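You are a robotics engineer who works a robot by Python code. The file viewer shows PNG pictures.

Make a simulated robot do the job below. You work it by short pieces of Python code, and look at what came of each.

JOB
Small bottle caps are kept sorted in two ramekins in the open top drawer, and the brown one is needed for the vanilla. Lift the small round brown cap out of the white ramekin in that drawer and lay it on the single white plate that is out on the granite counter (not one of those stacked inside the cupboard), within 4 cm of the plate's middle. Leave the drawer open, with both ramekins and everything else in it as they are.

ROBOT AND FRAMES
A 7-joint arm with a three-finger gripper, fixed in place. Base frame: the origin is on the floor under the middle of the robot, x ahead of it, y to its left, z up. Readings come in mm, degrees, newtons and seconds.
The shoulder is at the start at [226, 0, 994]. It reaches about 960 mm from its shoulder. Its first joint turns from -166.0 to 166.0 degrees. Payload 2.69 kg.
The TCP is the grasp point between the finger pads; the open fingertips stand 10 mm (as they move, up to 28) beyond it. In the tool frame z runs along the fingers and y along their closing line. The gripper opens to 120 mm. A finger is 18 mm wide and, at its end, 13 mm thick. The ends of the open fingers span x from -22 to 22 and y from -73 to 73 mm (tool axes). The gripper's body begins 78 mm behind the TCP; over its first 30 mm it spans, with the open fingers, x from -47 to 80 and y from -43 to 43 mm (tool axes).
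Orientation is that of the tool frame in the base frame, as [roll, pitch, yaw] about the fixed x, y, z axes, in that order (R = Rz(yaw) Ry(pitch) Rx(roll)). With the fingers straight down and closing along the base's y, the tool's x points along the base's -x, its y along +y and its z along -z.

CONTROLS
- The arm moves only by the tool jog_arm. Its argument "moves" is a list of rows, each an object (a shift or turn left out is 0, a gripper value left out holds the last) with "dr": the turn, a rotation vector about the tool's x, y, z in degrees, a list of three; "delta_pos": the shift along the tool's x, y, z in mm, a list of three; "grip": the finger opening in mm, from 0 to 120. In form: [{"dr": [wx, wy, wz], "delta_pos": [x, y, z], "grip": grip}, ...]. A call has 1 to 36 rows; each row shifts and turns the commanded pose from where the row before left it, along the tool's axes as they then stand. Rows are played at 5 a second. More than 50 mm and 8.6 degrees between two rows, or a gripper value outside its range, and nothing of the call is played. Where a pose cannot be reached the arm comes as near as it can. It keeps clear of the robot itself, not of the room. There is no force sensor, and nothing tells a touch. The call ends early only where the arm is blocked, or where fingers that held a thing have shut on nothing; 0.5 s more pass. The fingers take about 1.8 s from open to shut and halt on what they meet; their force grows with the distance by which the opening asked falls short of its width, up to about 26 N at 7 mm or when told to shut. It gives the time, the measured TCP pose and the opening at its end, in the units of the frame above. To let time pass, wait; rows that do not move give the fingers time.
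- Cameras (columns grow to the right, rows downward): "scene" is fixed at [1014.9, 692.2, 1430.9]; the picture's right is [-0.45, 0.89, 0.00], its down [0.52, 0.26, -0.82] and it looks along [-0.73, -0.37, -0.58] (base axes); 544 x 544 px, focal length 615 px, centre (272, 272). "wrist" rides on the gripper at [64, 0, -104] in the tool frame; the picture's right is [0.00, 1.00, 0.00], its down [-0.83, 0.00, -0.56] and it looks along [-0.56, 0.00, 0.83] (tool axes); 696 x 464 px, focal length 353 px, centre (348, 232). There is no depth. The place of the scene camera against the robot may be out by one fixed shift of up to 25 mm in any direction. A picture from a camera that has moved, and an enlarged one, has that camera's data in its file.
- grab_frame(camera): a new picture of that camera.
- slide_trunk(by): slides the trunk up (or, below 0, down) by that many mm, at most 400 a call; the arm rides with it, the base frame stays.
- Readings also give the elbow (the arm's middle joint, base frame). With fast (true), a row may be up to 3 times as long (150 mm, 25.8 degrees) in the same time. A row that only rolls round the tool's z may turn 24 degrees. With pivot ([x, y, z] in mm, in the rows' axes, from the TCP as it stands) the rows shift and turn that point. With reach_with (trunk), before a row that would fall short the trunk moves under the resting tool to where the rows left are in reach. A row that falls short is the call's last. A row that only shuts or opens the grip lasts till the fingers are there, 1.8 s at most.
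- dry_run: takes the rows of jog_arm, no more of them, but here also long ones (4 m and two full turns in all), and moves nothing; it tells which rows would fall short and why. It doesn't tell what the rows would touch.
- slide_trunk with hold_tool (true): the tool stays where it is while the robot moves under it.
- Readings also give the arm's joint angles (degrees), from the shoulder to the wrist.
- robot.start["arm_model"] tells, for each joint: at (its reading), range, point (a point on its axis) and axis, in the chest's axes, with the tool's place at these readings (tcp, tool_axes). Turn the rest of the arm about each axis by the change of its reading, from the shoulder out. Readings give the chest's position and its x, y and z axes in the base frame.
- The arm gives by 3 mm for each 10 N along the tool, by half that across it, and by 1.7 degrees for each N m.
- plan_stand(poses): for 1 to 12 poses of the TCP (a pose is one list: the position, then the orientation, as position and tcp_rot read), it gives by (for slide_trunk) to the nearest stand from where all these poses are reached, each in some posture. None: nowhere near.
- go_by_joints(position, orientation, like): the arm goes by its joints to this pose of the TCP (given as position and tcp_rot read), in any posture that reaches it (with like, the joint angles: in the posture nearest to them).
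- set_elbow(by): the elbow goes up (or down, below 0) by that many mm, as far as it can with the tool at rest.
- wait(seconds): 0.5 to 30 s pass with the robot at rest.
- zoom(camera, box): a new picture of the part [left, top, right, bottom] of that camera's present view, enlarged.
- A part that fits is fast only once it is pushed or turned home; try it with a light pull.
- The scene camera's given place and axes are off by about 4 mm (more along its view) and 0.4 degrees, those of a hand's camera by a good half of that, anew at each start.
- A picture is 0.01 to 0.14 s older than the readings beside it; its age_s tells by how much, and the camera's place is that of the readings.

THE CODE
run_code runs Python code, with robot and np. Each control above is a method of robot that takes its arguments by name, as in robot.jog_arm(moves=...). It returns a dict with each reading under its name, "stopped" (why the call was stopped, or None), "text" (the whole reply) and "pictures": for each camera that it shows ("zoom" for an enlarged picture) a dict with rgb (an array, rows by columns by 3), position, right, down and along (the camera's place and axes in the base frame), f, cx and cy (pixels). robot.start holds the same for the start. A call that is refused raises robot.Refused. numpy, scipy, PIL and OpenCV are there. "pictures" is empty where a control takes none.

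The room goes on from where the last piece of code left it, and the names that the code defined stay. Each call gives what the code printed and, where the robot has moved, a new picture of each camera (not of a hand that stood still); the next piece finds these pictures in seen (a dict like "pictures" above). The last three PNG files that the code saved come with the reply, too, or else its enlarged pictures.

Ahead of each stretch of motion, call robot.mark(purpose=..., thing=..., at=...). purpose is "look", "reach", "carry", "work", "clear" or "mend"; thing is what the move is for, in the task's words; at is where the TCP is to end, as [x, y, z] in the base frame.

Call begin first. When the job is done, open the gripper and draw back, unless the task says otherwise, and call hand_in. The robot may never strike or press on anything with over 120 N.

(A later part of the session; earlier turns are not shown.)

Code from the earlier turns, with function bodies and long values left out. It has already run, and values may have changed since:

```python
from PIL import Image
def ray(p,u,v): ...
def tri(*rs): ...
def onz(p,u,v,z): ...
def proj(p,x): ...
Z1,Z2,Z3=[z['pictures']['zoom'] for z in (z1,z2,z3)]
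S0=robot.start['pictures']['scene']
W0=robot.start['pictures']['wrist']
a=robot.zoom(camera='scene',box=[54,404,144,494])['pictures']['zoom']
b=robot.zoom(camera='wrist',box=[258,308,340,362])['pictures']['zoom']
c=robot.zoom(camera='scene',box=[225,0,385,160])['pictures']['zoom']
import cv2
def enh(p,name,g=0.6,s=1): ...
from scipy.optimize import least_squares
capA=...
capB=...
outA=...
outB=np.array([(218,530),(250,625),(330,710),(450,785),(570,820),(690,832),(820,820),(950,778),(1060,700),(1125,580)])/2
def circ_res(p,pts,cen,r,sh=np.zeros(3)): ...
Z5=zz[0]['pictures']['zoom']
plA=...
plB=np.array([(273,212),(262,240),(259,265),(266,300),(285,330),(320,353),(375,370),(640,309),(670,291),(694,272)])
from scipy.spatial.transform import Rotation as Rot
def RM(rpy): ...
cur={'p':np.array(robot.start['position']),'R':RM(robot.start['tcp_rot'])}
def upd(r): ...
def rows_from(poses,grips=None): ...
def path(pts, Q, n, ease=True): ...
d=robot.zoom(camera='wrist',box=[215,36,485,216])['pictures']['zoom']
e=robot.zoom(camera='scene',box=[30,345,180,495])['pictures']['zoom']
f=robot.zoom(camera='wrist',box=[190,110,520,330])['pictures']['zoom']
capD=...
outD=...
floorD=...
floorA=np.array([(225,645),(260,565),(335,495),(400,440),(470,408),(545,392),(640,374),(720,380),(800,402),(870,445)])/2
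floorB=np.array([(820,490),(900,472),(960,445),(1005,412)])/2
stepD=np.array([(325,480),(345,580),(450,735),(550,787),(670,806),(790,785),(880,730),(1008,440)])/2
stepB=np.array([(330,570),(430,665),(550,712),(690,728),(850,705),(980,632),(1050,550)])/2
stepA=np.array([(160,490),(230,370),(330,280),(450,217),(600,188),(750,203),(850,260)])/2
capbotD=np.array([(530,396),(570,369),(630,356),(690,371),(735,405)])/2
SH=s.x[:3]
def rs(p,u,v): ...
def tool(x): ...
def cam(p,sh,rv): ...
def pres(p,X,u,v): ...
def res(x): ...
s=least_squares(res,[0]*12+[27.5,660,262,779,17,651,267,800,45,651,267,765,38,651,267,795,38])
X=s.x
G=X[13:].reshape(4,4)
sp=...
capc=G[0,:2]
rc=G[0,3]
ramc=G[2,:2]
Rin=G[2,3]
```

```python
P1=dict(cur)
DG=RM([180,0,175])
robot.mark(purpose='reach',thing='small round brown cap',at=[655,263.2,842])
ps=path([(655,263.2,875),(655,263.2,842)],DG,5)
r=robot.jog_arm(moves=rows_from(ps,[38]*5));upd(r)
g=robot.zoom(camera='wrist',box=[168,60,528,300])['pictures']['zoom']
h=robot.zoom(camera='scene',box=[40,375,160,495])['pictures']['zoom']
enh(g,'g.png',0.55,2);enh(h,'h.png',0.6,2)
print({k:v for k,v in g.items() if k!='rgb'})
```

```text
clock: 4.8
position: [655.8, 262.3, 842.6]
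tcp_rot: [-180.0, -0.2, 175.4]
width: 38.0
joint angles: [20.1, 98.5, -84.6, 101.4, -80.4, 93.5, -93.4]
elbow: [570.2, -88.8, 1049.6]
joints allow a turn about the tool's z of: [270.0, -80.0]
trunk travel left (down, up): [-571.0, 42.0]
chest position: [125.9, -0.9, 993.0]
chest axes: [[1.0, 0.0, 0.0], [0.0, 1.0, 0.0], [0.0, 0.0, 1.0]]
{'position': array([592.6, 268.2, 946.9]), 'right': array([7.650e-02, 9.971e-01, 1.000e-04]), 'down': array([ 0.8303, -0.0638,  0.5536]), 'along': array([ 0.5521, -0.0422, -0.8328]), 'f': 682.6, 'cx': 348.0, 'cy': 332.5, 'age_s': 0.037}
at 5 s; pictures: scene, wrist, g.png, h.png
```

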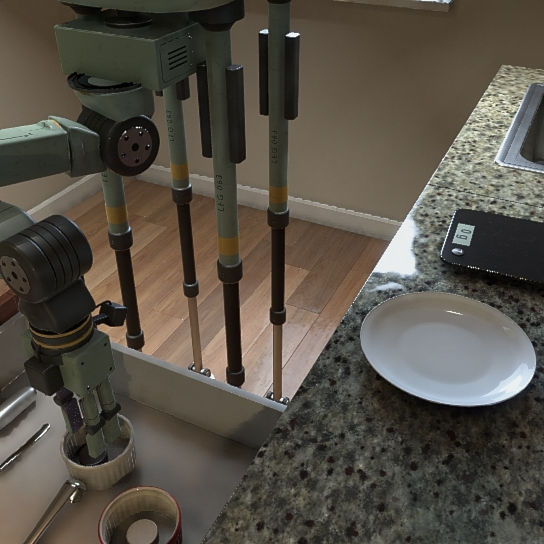

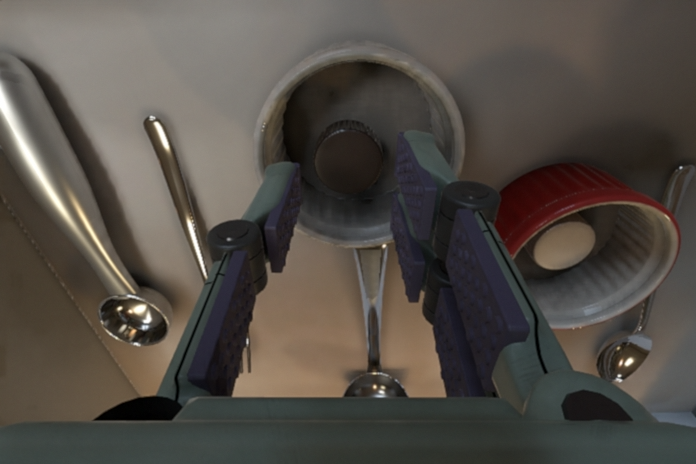

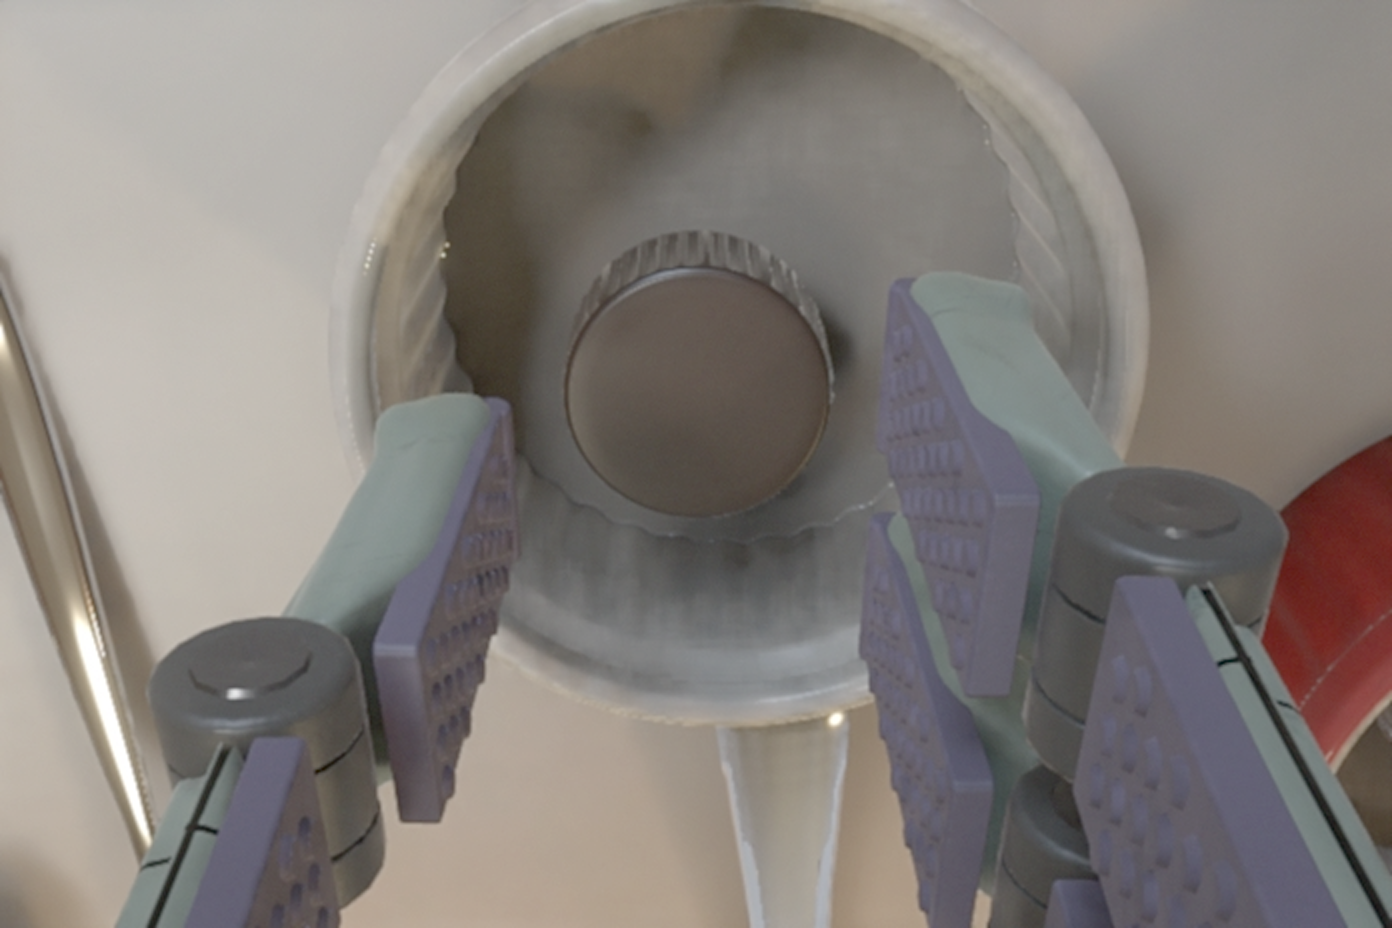

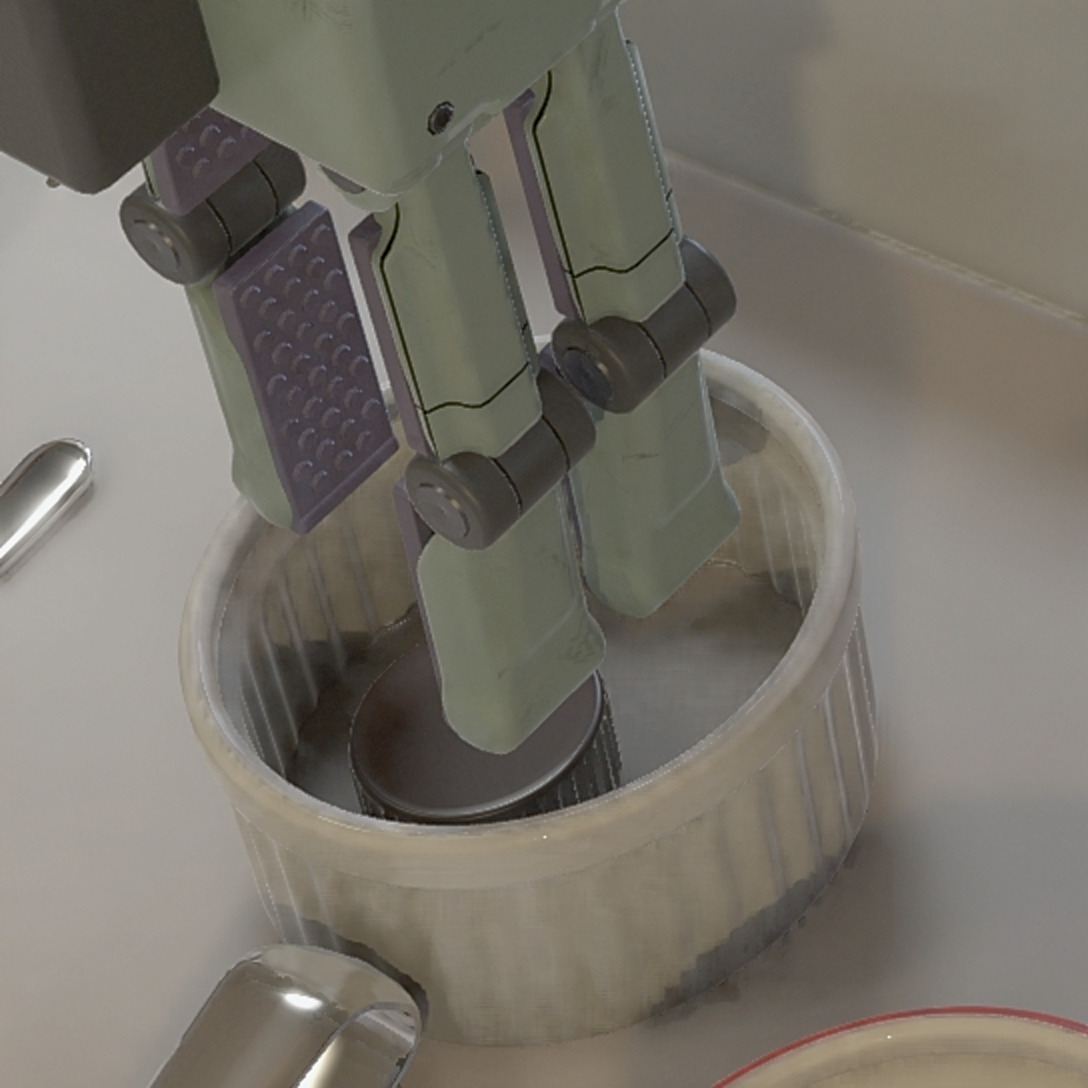

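```python
capG=np.array([(565,388),(574,344),(604,302),(650,274),(700,266),(750,276),(797,310),(824,355),(830,395),(818,445),(782,490),(740,512),(695,518),(645,506),(600,475),(573,432)])/2
floorG=np.array([(478,130),(455,180),(443,240),(445,305),(458,365),(530,468),(575,503),(635,526),(720,541),(780,537),(835,522),(885,492),(1016,250),(1010,180),(988,130)])/2
outG=np.array([(331,350),(342,255),(375,165),(440,72),(350,450),(560,692),(640,718),(730,727),(820,718),(1135,430),(1149,320),(1130,215),(1080,115),(1010,42)])/2
P2=dict(cur)
def toolP(P,x):return P['p']+P['R'].apply(x)
def res(x):
    sh,rv,wh,wv,tz=x[:3],x[3:6],x[6:9],x[9:12],x[12];out=list(sh/15)+list(rv/0.3)+list(wh/1.5)+list(wv/0.2)+[(tz-27.5)/0.7]
    n=x[29:].reshape(3,6);out+=list(n[:,:3].ravel()/0.7)+list(n[:,3:].ravel()/0.15)
    A,E,C,H=[cam(p,sh,rv) for p in(a,e,c,h)];B,Dd,Gg=[cam(p,wh+k[:3],wv+k[3:]) for p,k in zip((b,d,g),n)]
    o=[]
    for i,(A_,B_,D_,G_) in enumerate([(capA,capB,capD,capG),(outA,outB,outD,outG),(floorA,floorB,floorD,floorG),(stepA,stepB,stepD,[])]):
        q=x[13+4*i:17+4*i];w=[1,0.5,0.7,0.3][i]
        o+=list(w*np.array(circ_res(A,A_,q[:3],q[3])+circ_res(B,B_,q[:3],q[3])+circ_res(Dd,D_,q[:3],q[3])+circ_res(Gg,G_,q[:3],q[3])))
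    t=lambda v:toolP(P1,v)
    o+=pres(E,t([-9,-22.5,tz]),146,213)+pres(E,t([9,-22.5,tz]),183.5,177)
    o+=pres(Dd,t([-9,-22.5,tz]),204.5,433)+pres(Dd,t([9,-22.5,tz]),196,330)+pres(Dd,t([22,22.5,tz]),497.5,249)+pres(Dd,t([4,22.5,tz]),486.5,361)+pres(Dd,t([-4,22.5,tz]),481,406)
    t=lambda v:toolP(P2,v);t2=tz+0.2
    o+=pres(H,t([-9,-19,t2]),151.5,267)+pres(H,t([9,-19,t2]),200,224)
    for v,uv in [((-9,-19),(521,558)),((9,-19),(510,400)),((22,19),(893,280)),((4,19),(876,448)),((-4,19),(870,515)),((-22,19),(859,655))]:o+=pres(Gg,t([*v,t2]),uv[0]/2,uv[1]/2)
    for X,uv in [((245.8,287.9,1080.5),(228,822)),((227.8,287.9,1080.5),(272,795)),((258.8,407.9,1080.5),(742,943))]:o+=list(0.4*np.array(pres(C,X,uv[0]/2,uv[1]/2)))
    return out+list(np.array(o)/0.4)
s=least_squares(res,list(X[:29])+[0]*18);X=s.x
print(X[:13].round(2));G=X[13:29].reshape(4,4);print(G.round(1));print(X[29:].reshape(3,6).round(2))
for q in G:print('tool',cur['R'].inv().apply(q[:3]-cur['p']).round(1),q[3].round(1))
rt=cur['R'].inv().apply(G[2,:3]-cur['p'])
for cx,cy in[(-22,32),(22,32),(-9,-32),(9,-32)]:print((cx,cy),round(G[2,3]-np.hypot(cx-rt[0],cy-rt[1]),1))
sp=least_squares(lambda x:circ_res(cam(Z3,X[:3],X[3:6]),plA,x[:3],x[3])+circ_res(cam(Z5,X[6:9]+X[29:32],X[9:12]+X[32:35]),plB,x[:3],x[3]),[500,650,930,90]);print('plate',sp.x.round(1),np.abs(sp.fun).max().round(1))
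```

```text
[ -7.81  -4.27 -15.27  -0.05   0.13  -0.27  -1.21  -0.88   0.83   0.06
  -0.1    0.04  27.37]
[[659.4 262.6 783.3  17. ]
 [650.6 267.6 805.8  44.5]
 [650.9 267.3 768.3  38. ]
 [650.6 267.2 798.1  38. ]]
[[ 0.31  0.05  0.37  0.   -0.2   0.03]
 [-0.45 -0.08  0.35  0.01  0.12 -0.02]
 [-0.11 -0.16 -0.54  0.02  0.03  0.01]]
tool [-3.8  0.6 59.3] 17.0
tool [ 5.5  4.8 36.8] 44.5
tool [ 5.   4.6 74.3] 38.0
tool [ 5.4  4.4 44.5] 38.0
(-22, 32) -0.5
(22, 32) 5.7
(-9, -32) -1.2
(9, -32) 1.2
plate [431.9 627.7 934.4  99.7] 1.6
at 5 s; pictures: none, as the robot has not moved
```

```python
robot.mark(purpose='reach',thing='small round brown cap',at=[float(v) for v in tool([1.4,0.6,42]).round(1)])
r=robot.jog_arm(moves=[{'delta_pos':[1.4,0.6,6]},{'delta_pos':[0,0,9]},{'delta_pos':[0,0,9]},{'delta_pos':[0,0,8]},{'delta_pos':[0,0,6]},{'delta_pos':[0,0,4]}]);upd(r)
g2=robot.zoom(camera='wrist',box=[168,60,528,300])['pictures']['zoom']
h2=robot.zoom(camera='scene',box=[40,375,160,495])['pictures']['zoom']
enh(g2,'g.png',0.55,2);enh(h2,'h.png',0.6,2)
```

```text
clock: 6.3
position: [655.4, 261.6, 800.1]
tcp_rot: [-180.0, -0.2, 175.4]
width: 37.5
joint angles: [20.1, 95.6, -88.4, 102.5, -84.0, 90.4, -93.0]
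elbow: [573.3, -90.4, 1031.5]
joints allow a turn about the tool's z of: [270.0, -80.0]
trunk travel left (down, up): [-571.0, 42.0]
chest position: [125.8, -0.9, 993.0]
chest axes: [[1.0, 0.0, 0.0001], [0.0, 1.0, 0.0], [-0.0001, 0.0, 1.0]]
at 6 s; pictures: scene, wrist, g.png, h.png
```

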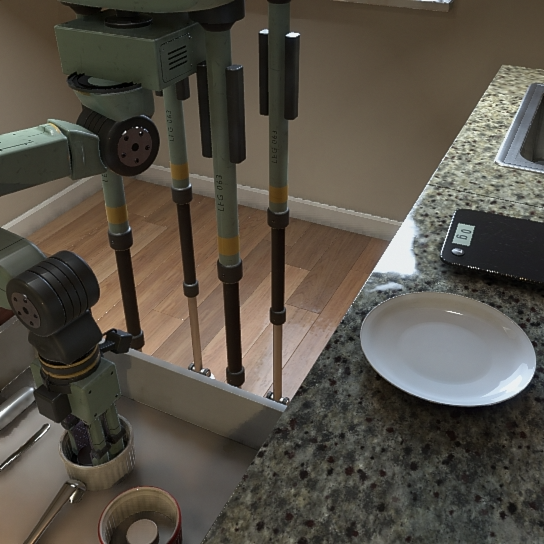

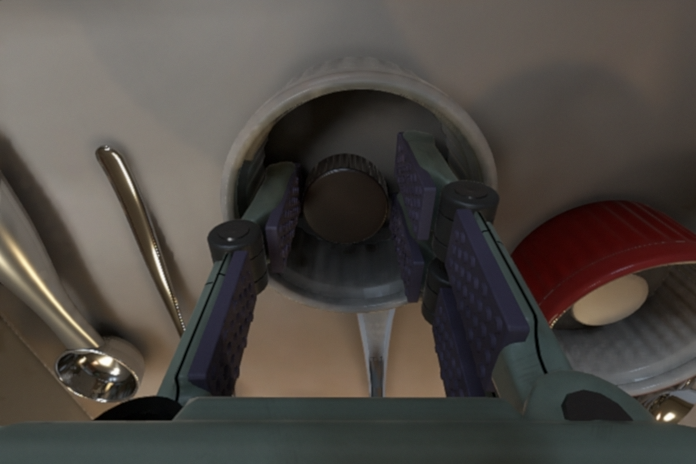

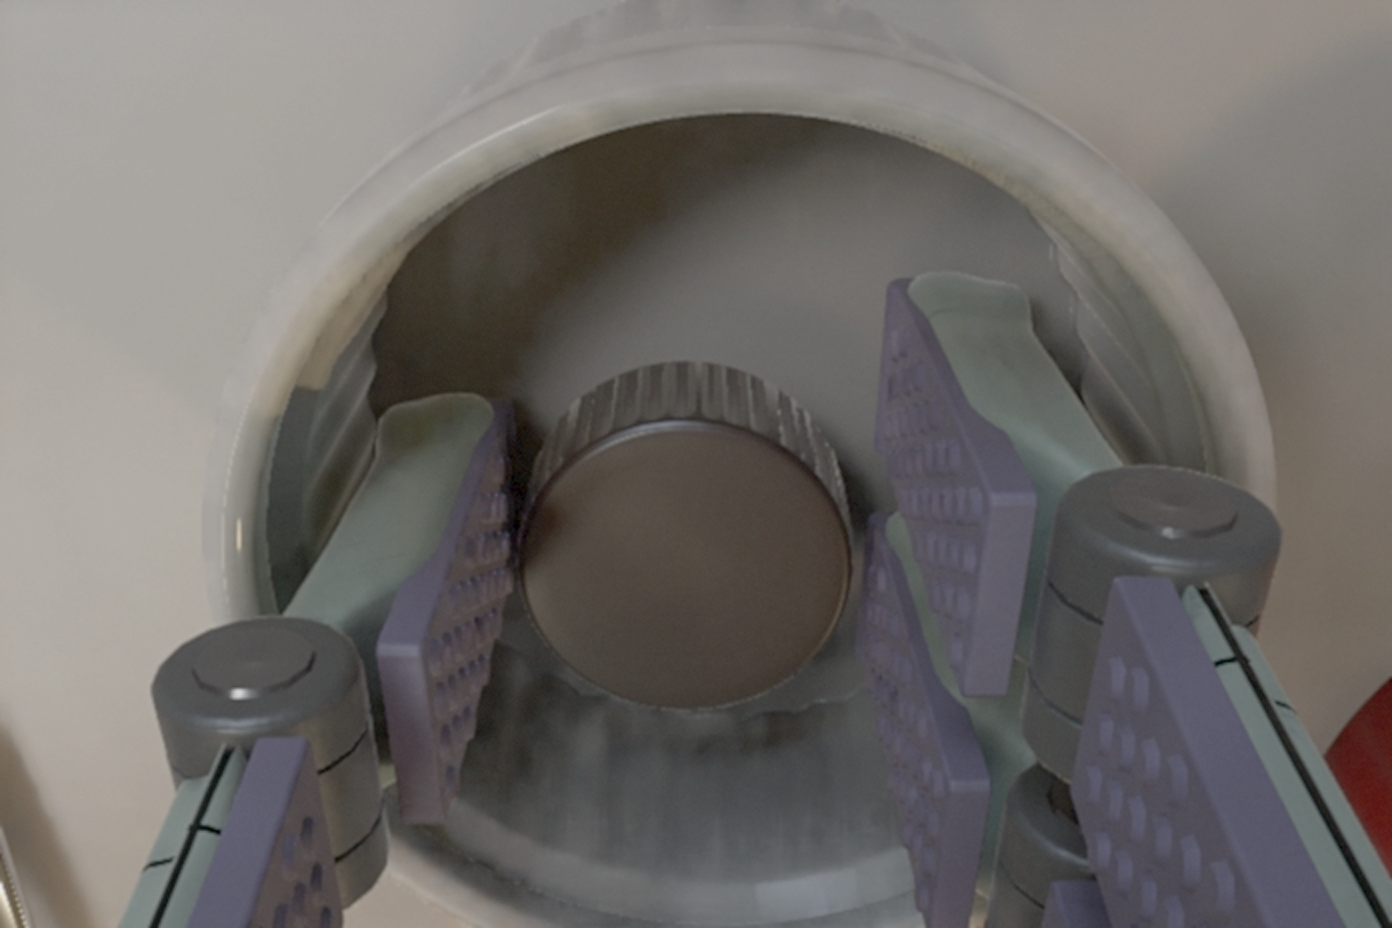

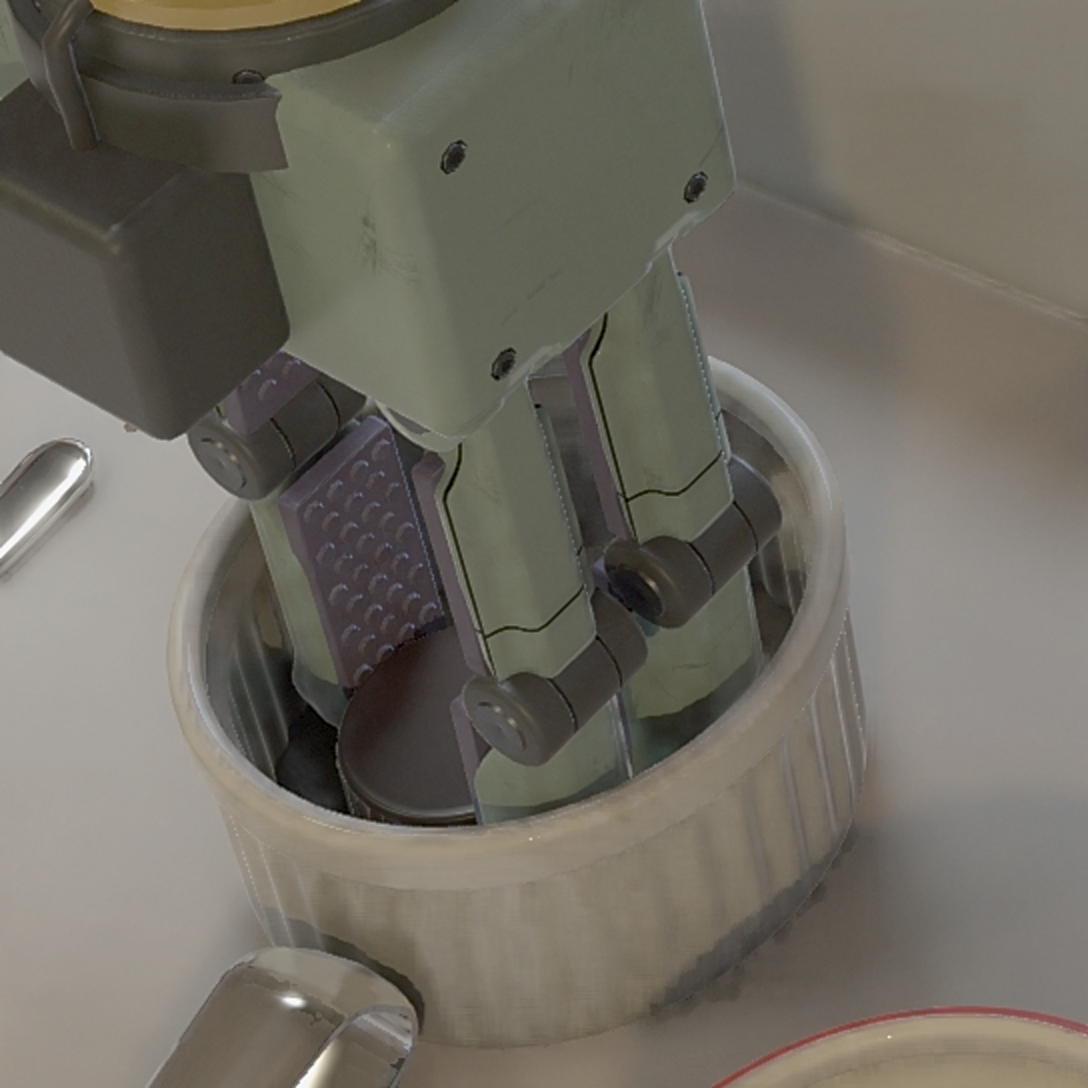

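```python
robot.mark(purpose='reach',thing='small round brown cap',at=[float(v) for v in cur['p']])
r=robot.jog_arm(moves=[{'grip':26}]);upd(r)
g3=robot.zoom(camera='wrist',box=[168,60,528,300])['pictures']['zoom']
enh(g3,'g.png',0.55,2)
print(robot.dry_run(moves=rows_from([((655,262,900),DG),((600,380,1020),DG),((427,628,1020),DG),((427,628,950),DG)]))['text'])
Sc=cam(S0,X[:3],X[3:6]);Wc=cam(W0,X[6:9]+X[29:32],X[9:12]+X[32:35])
for z in(900,910,920): print([onz(Sc,*uv,z) for uv in[(205,542),(290,405),(410,215)]],[onz(Wc,*uv,z) for uv in[(452,395),(560,0)]])
Z3c=cam(Z3,X[:3],X[3:6])
for z in (915,920,925):print(z,proj(Z3c,[431.9,627.7,z]))
```

```text
clock: 7.2
position: [656.3, 261.9, 800.2]
tcp_rot: [-179.8, -0.2, 175.0]
width: 33.9
joint angles: [20.1, 95.6, -88.5, 102.5, -84.1, 90.3, -92.5]
elbow: [572.6, -88.3, 1028.3]
joints allow a turn about the tool's z of: [270.0, -80.0]
trunk travel left (down, up): [-571.0, 42.0]
chest position: [125.9, -0.9, 993.0]
chest axes: [[1.0, 0.0, 0.0], [0.0, 1.0, 0.0], [0.0, 0.0, 1.0]]
every row is in reach
[array([754.4, 494.8, 900. ]), array([572.3, 493.5, 900. ]), array([ 98.3, 493.4, 900. ])] [array([656.2, 503. , 900. ]), array([174.5, 496.2, 900. ])]
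[array([759.3, 498.5, 910. ]), array([580.8, 497.3, 910. ]), array([116. , 497.1, 910. ])] [array([639.7, 497.7, 910. ]), array([174.4, 491.2, 910. ])]
[array([764.2, 502.3, 920. ]), array([589.2, 501. , 920. ]), array([133.6, 500.9, 920. ])] [array([623.2, 492.5, 920. ]), array([174.4, 486.1, 920. ])]
915 [268.66968924 284.65870839]
920 [270.50658556 276.14247073]
925 [272.35804743 267.55870413]
at 7 s; pictures: scene, wrist, g.png
```

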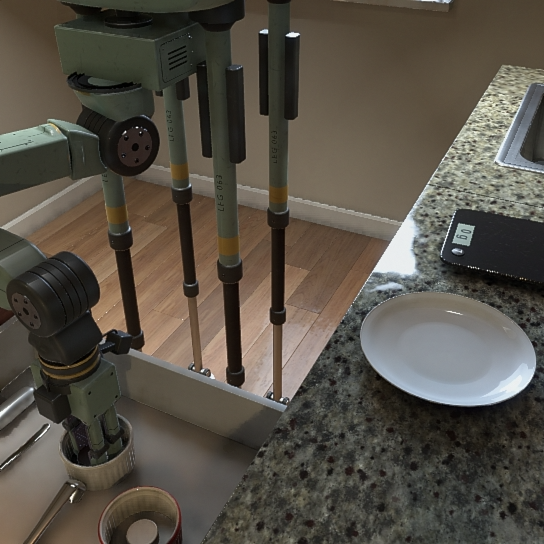

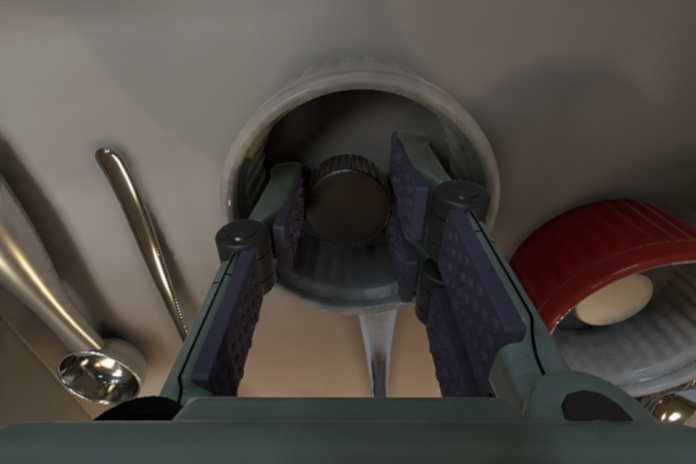

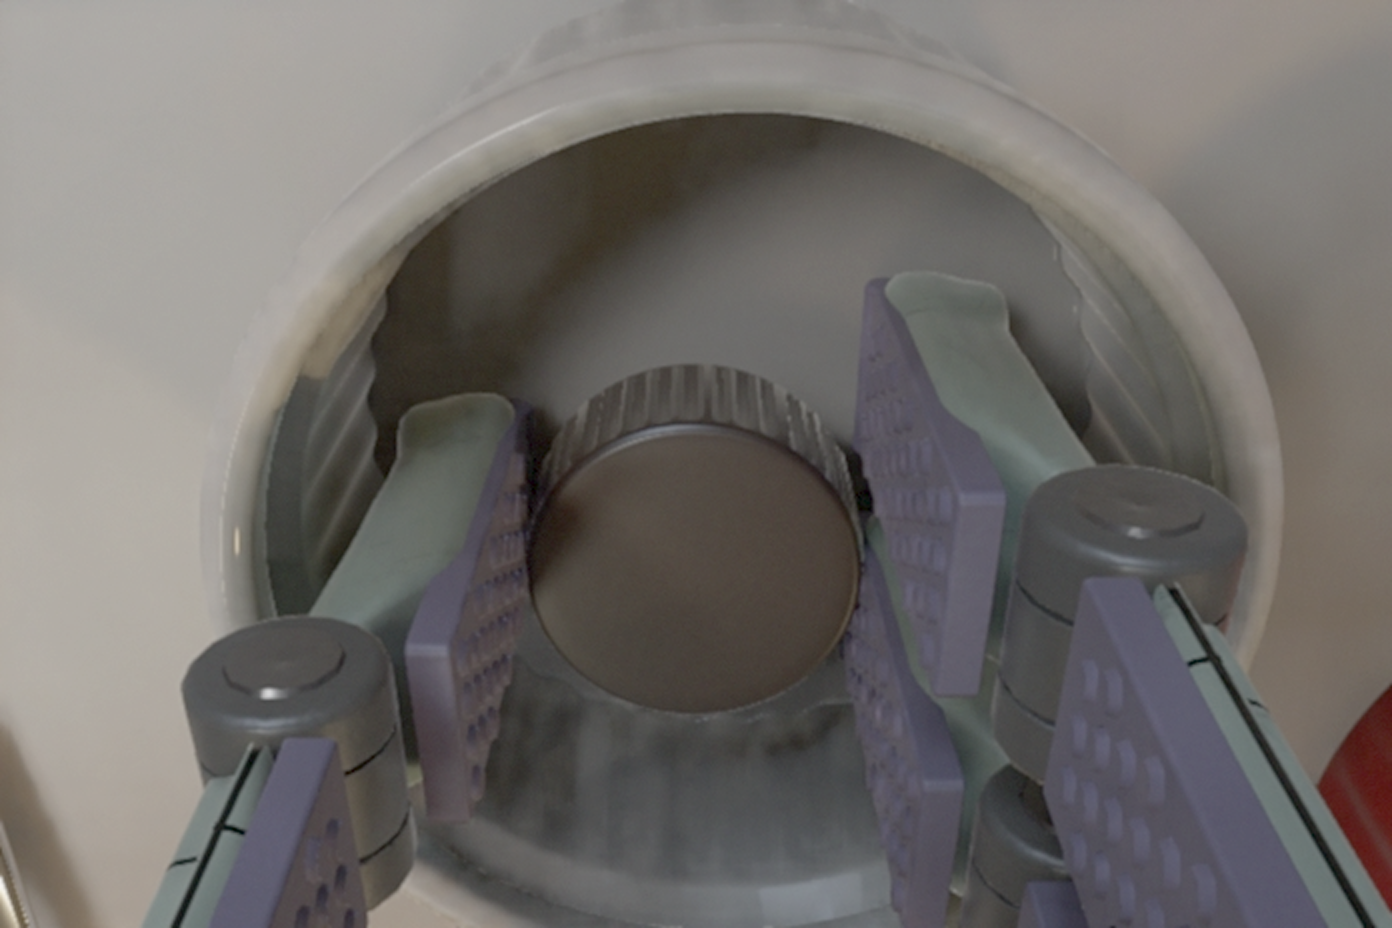

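```python
robot.mark(purpose='carry',thing='small round brown cap',at=[427,628,985])
save=dict(cur);p0=cur['p'].copy()
up=[(p0+[0,0,z],cur['R']) for z in(6,18,36,60)]
cur['p']=p0+[0,0,60]
ps=path([(656,262,1075),(600,350,1005),(427,628,1050),(427,628,985)],cur['R'],200,ease=False)
idx=np.cumsum([11,14,16,17,17,17,17,17,17,16,14,11,8,5,3])-1
ps=up+[ps[i] for i in idx];cur.update(save)
print(np.array([p for p,_ in ps]).round())
rows=rows_from(ps);assert max(np.linalg.norm(x['delta_pos']) for x in rows)<50
assert all(p[2]>980 for p,_ in ps if p[1]>400)
r=robot.jog_arm(moves=rows);upd(r)
k=robot.zoom(camera='scene',box=[344,230,544,430])['pictures']['zoom']
W3=robot.grab_frame(camera='wrist')['pictures']['wrist']
enh(k,'k.png',0.8,2);enh(W3,'w.png',0.8,2)
```

```text
[[ 656.  262.  806.]
 [ 656.  262.  818.]
 [ 656.  262.  836.]
 [ 656.  262.  860.]
 [ 656.  263.  890.]
 [ 653.  267.  928.]
 [ 644.  281.  969.]
 [ 625.  311.  999.]
 [ 602.  348. 1014.]
 [ 577.  387. 1021.]
 [ 553.  427. 1024.]
 [ 528.  466. 1025.]
 [ 503.  506. 1024.]
 [ 480.  543. 1021.]
 [ 460.  576. 1017.]
 [ 444.  601. 1011.]
 [ 433.  618. 1002.]
 [ 428.  626.  993.]
 [ 427.  628.  985.]]
clock: 11.4
position: [425.2, 629.5, 984.8]
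tcp_rot: [-179.8, -0.2, 174.9]
width: 33.9
joint angles: [-50.5, 110.8, -91.4, 41.4, -74.8, 104.6, -81.4]
elbow: [411.0, 281.8, 1119.7]
joints allow a turn about the tool's z of: [260.0, -90.0]
trunk travel left (down, up): [-571.0, 42.0]
chest position: [125.9, -0.9, 993.0]
chest axes: [[1.0, 0.0001, -0.0001], [-0.0001, 1.0, 0.0001], [0.0001, -0.0001, 1.0]]
at 11 s; pictures: scene, wrist, k.png, w.png
```

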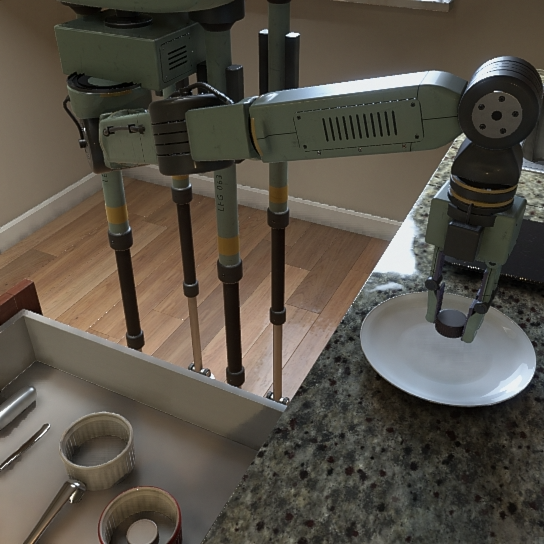

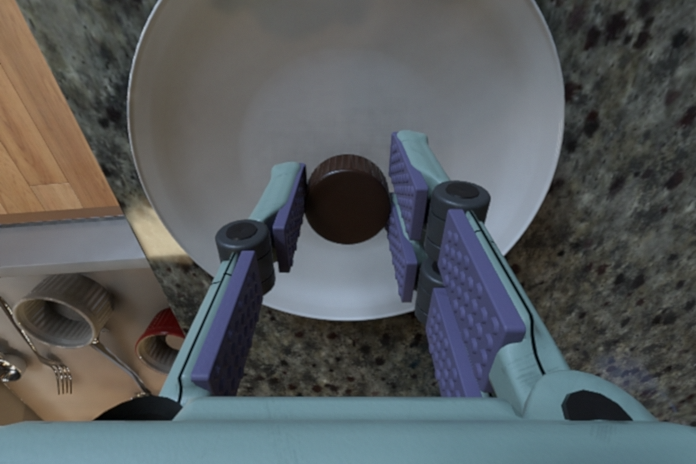

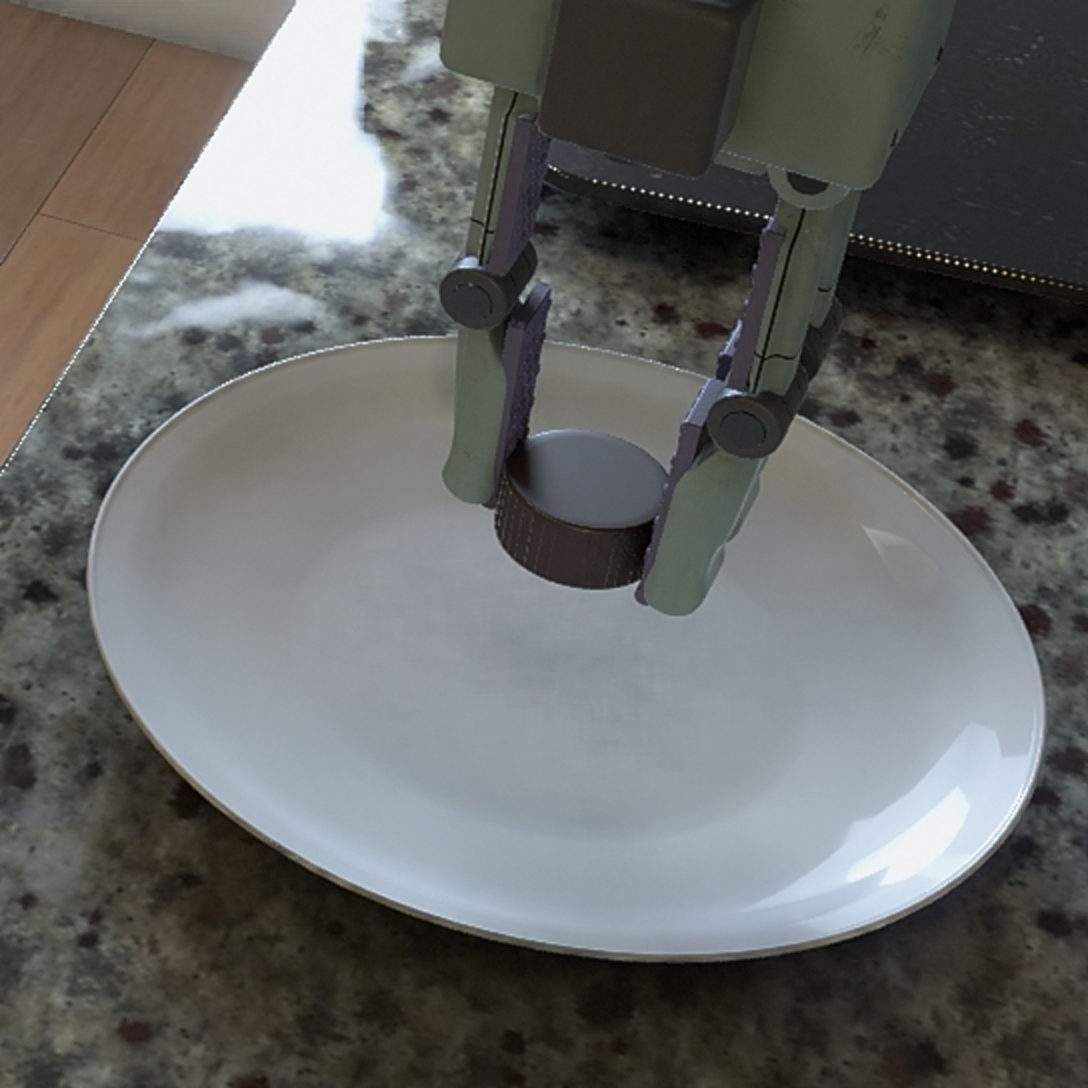

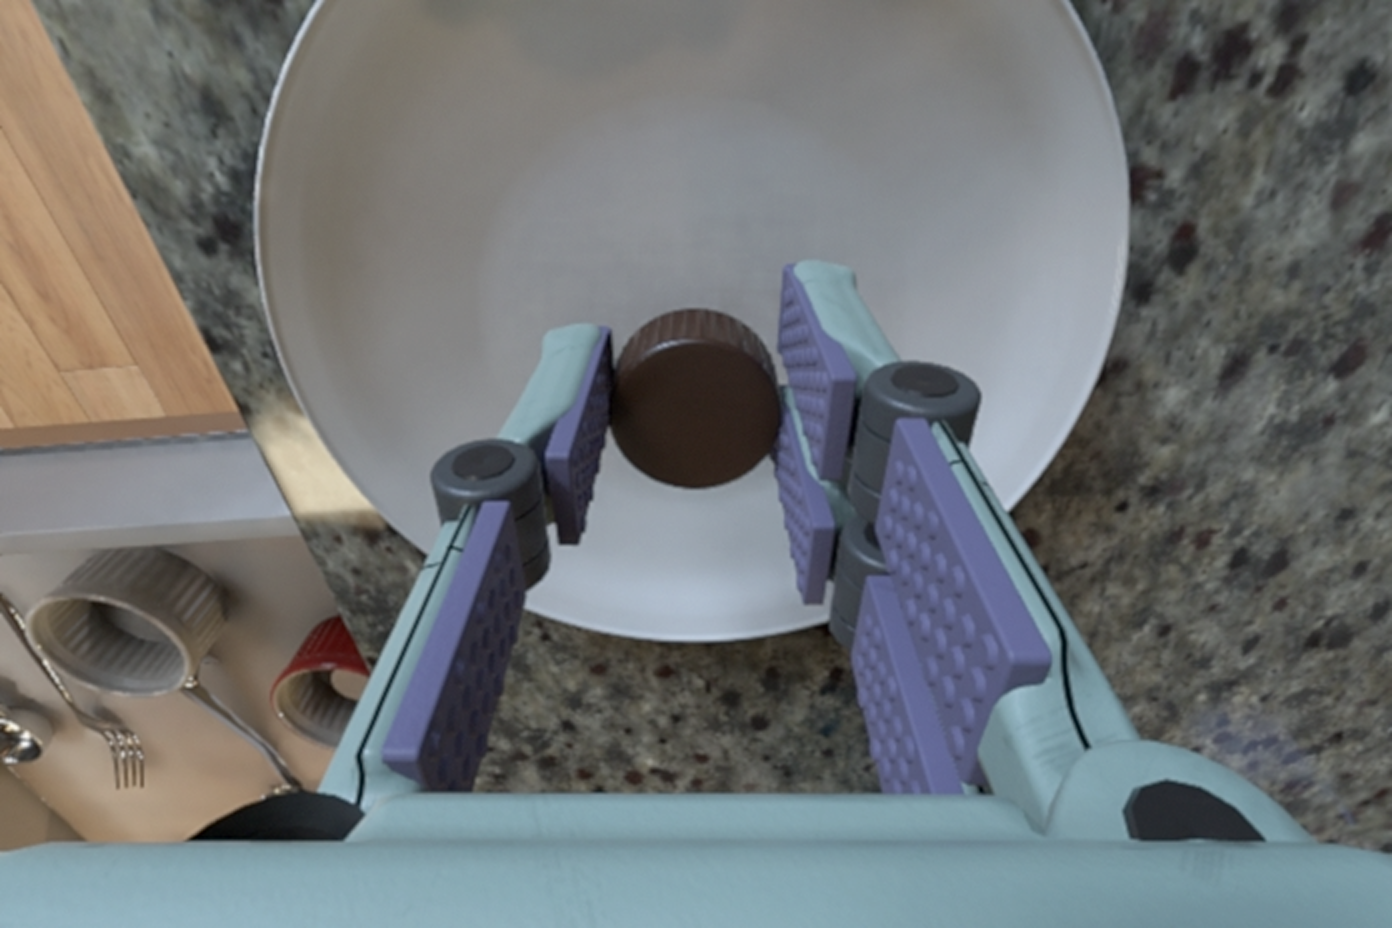

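```python
Wc3=cam(W3,X[6:9],X[9:12]);Kc=cam(k,X[:3],X[3:6])
print('captop',tri(ray(Kc,589/2,479/2),ray(Wc3,696/2,414/2)),'expected',tool([-4.5,0,17]).round(1))
print('tip',tri(ray(Kc,492/2,507/2),ray(Wc3,613/2,409/2)),tool([-9,-17,27.6]).round(1))
plW=np.array([(315,3),(275,90),(255,200),(263,290),(295,395),(350,485),(410,543),(540,615),(620,636),(700,641),(800,630),(1020,503),(1075,420),(1115,310),(1129,200),(1112,95),(1073,8)])/2
s=least_squares(lambda x:circ_res(Z3c,plA,x[:3],x[3])+circ_res(Wc3,plW,x[:3],x[3]),[430,630,930,100]);print('rim',s.x.round(1),np.abs(s.fun).max().round(1));PL=s.x
flK=np.array([(293,625),(315,565),(380,518),(770,610),(805,690),(785,775),(710,825),(610,840),(500,820),(390,765),(320,700)])/2
flW=np.array([(482,280),(510,200),(580,130),(690,98),(800,122),(875,190),(905,280),(490,370)])/2
s=least_squares(lambda x:circ_res(Kc,flK,x[:3],x[3])+circ_res(Wc3,flW,x[:3],x[3]),[430,630,920,55]);print('floor',s.x.round(1),np.abs(s.fun).max().round(1))
# counter height from texture
def ortho(p,z,xs,ys):
    XX,YY=np.meshgrid(xs,ys,indexing='ij');Rr=np.stack([XX,YY,np.full_like(XX,z)],-1)-p['position'];dp=Rr@p['along']
    return cv2.remap(cv2.cvtColor(p['rgb'],cv2.COLOR_RGB2GRAY).astype(np.float32),(p['cx']+p['f']*(Rr@p['right'])/dp).astype(np.float32),(p['cy']+p['f']*(Rr@p['down'])/dp).astype(np.float32),cv2.INTER_LINEAR)
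hp=lambda im:cv2.GaussianBlur(im,(0,0),1)-cv2.GaussianBlur(im,(0,0),8)
for z in range(904,926,2):
    A_=hp(ortho(Z3c,z,np.arange(535,590,1.),np.arange(720,755,1.)));B_=hp(ortho(Wc3,z,np.arange(525,600,1.),np.arange(710,765,1.)))
    m=cv2.matchTemplate(B_,A_,cv2.TM_CCOEFF_NORMED);print(z,m.max().round(2),np.array(np.unravel_index(m.argmax(),m.shape))-10)
def st(p,name,lo,hi):
    im=cv2.GaussianBlur(p['rgb'][...,2].astype(np.float32),(0,0),1.5);im=im-cv2.GaussianBlur(np.clip(im,lo,hi),(0,0),14)
    Image.fromarray(cv2.resize(np.clip(128+im*22,0,255).astype(np.uint8),None,fx=2,fy=2)).save(name)
st(Z3,'p1.png',70,200);st(W3,'p2.png',80,200)
```

```text
captop (array([427.2, 629. , 968.1]), [np.float64(0.1), np.float64(0.1)]) expected [429.6 629.  967.8]
tip (array([431. , 611.1, 956.6]), [np.float64(0.0), np.float64(0.0)]) [432.5 611.7 957.2]
rim [430.7 628.  933.4  99. ] 1.8
floor [431.8 628.9 921.8  54.1] 1.8
904 1.0 [-10 -10]
906 1.0 [-10 -10]
908 0.09 [-4  8]
910 0.11 [ 1 10]
912 0.1 [-2  7]
914 0.09 [-4  5]
916 0.1 [-2  6]
918 0.09 [-5  4]
920 0.1 [ 7 10]
922 0.13 [10  4]
924 0.18 [10  4]
at 11 s; pictures: p1.png, p2.png
```

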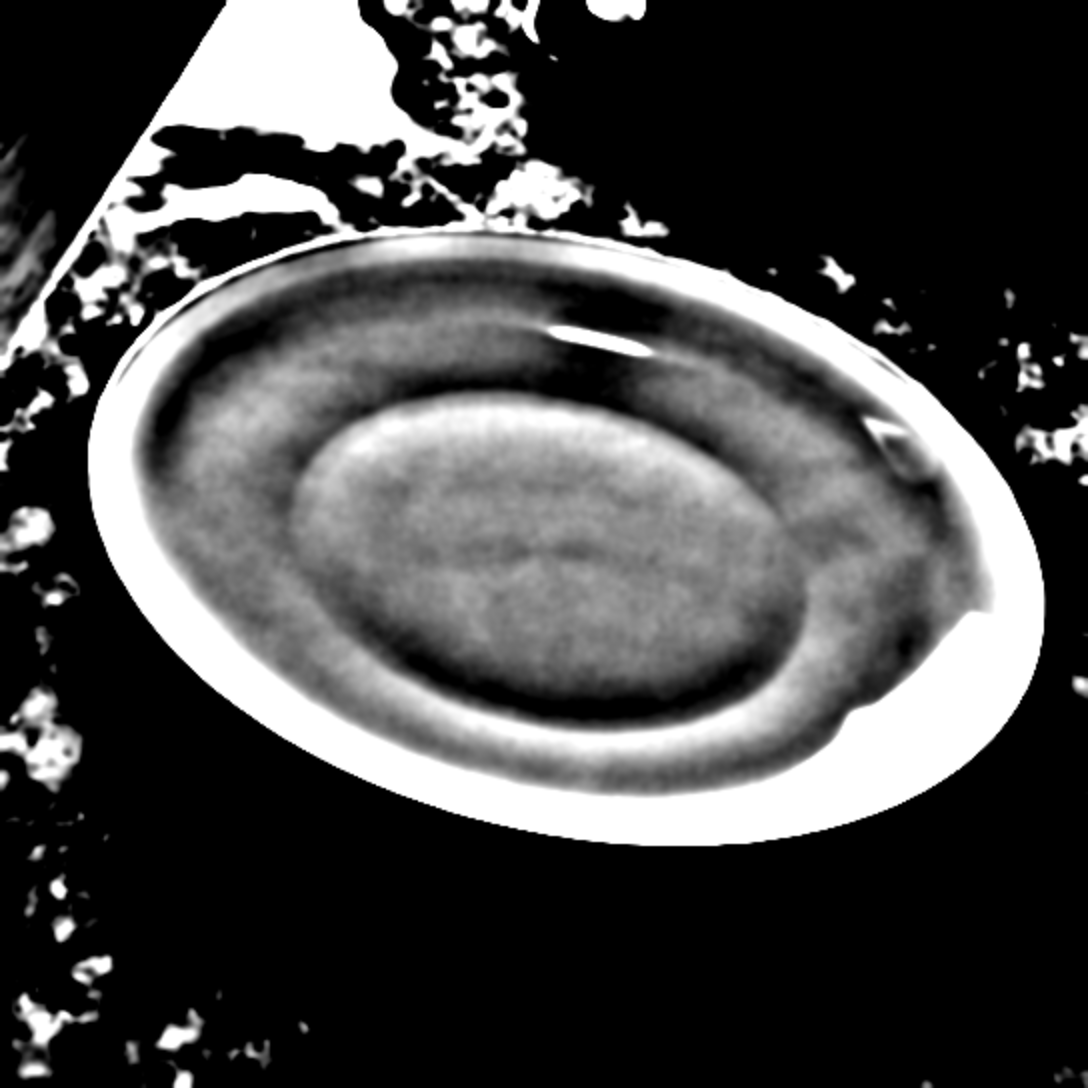

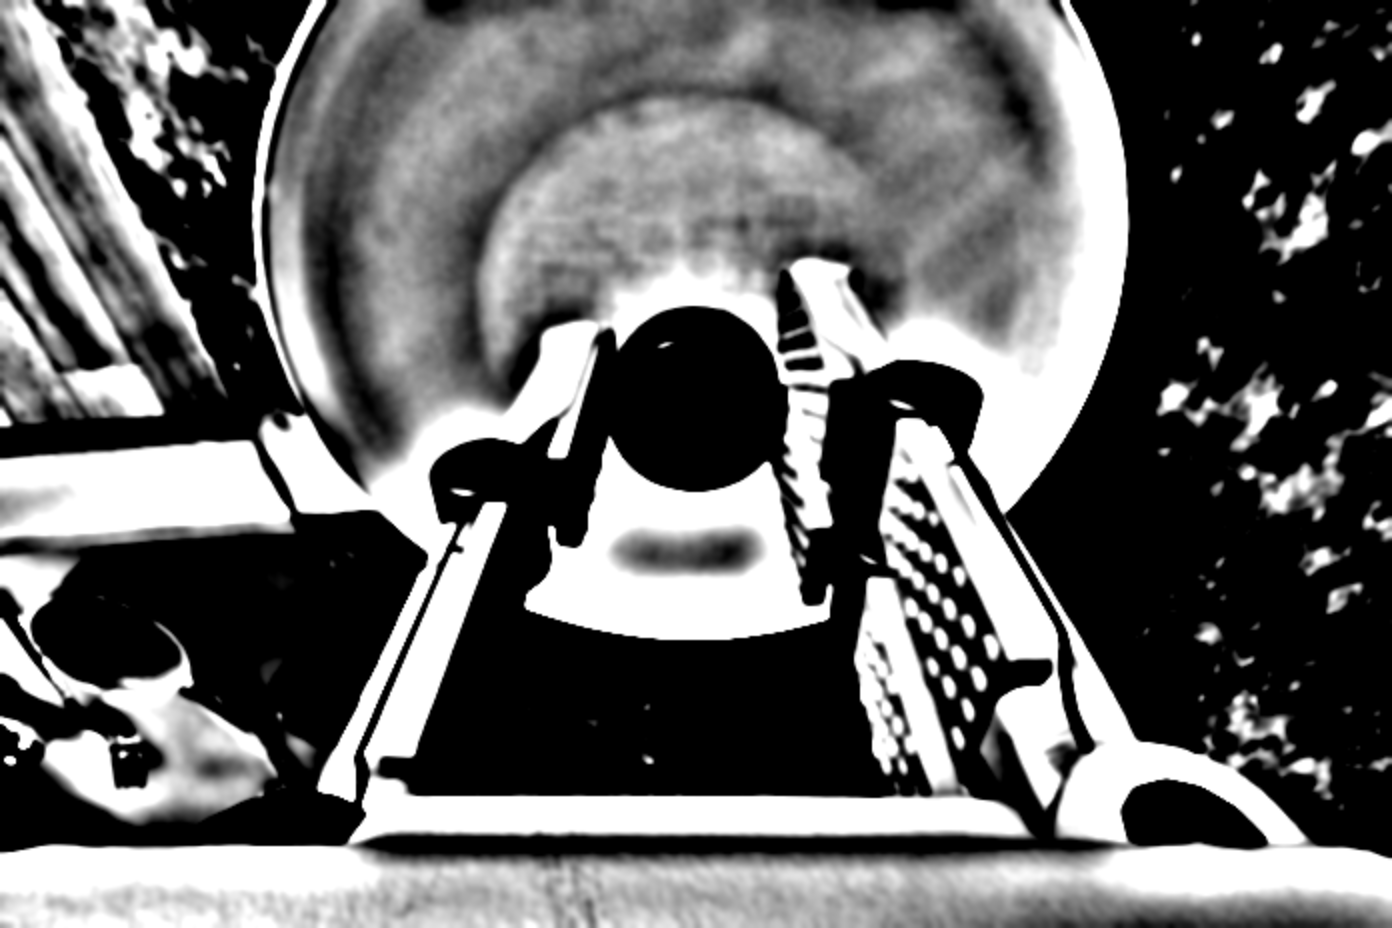

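```python
robot.mark(purpose='carry',thing='small round brown cap',at=[float(v) for v in tool([-3,0,32.5]).round(1)])
r=robot.jog_arm(moves=[{'delta_pos':[-1.5,0,10]},{'delta_pos':[-1.5,0,12]},{'delta_pos':[0,0,7]},{'delta_pos':[0,0,3.5]}]);upd(r)
k2=robot.zoom(camera='scene',box=[390,280,510,400])['pictures']['zoom']
g4=robot.zoom(camera='wrist',box=[168,60,528,300])['pictures']['zoom']
enh(k2,'k.png',0.8,2);enh(g4,'g.png',0.7,2)
```

```text
clock: 12.5
position: [427.1, 628.7, 951.1]
tcp_rot: [-179.7, -0.2, 174.9]
width: 33.9
joint angles: [-47.9, 108.4, -91.6, 46.6, -75.2, 101.6, -79.2]
elbow: [429.9, 276.9, 1106.1]
joints allow a turn about the tool's z of: [260.0, -90.0]
trunk travel left (down, up): [-571.0, 42.0]
chest position: [125.9, -0.9, 993.0]
chest axes: [[1.0, 0.0, 0.0], [0.0, 1.0, -0.0001], [0.0, 0.0001, 1.0]]
at 13 s; pictures: scene, wrist, k.png, g.png
```

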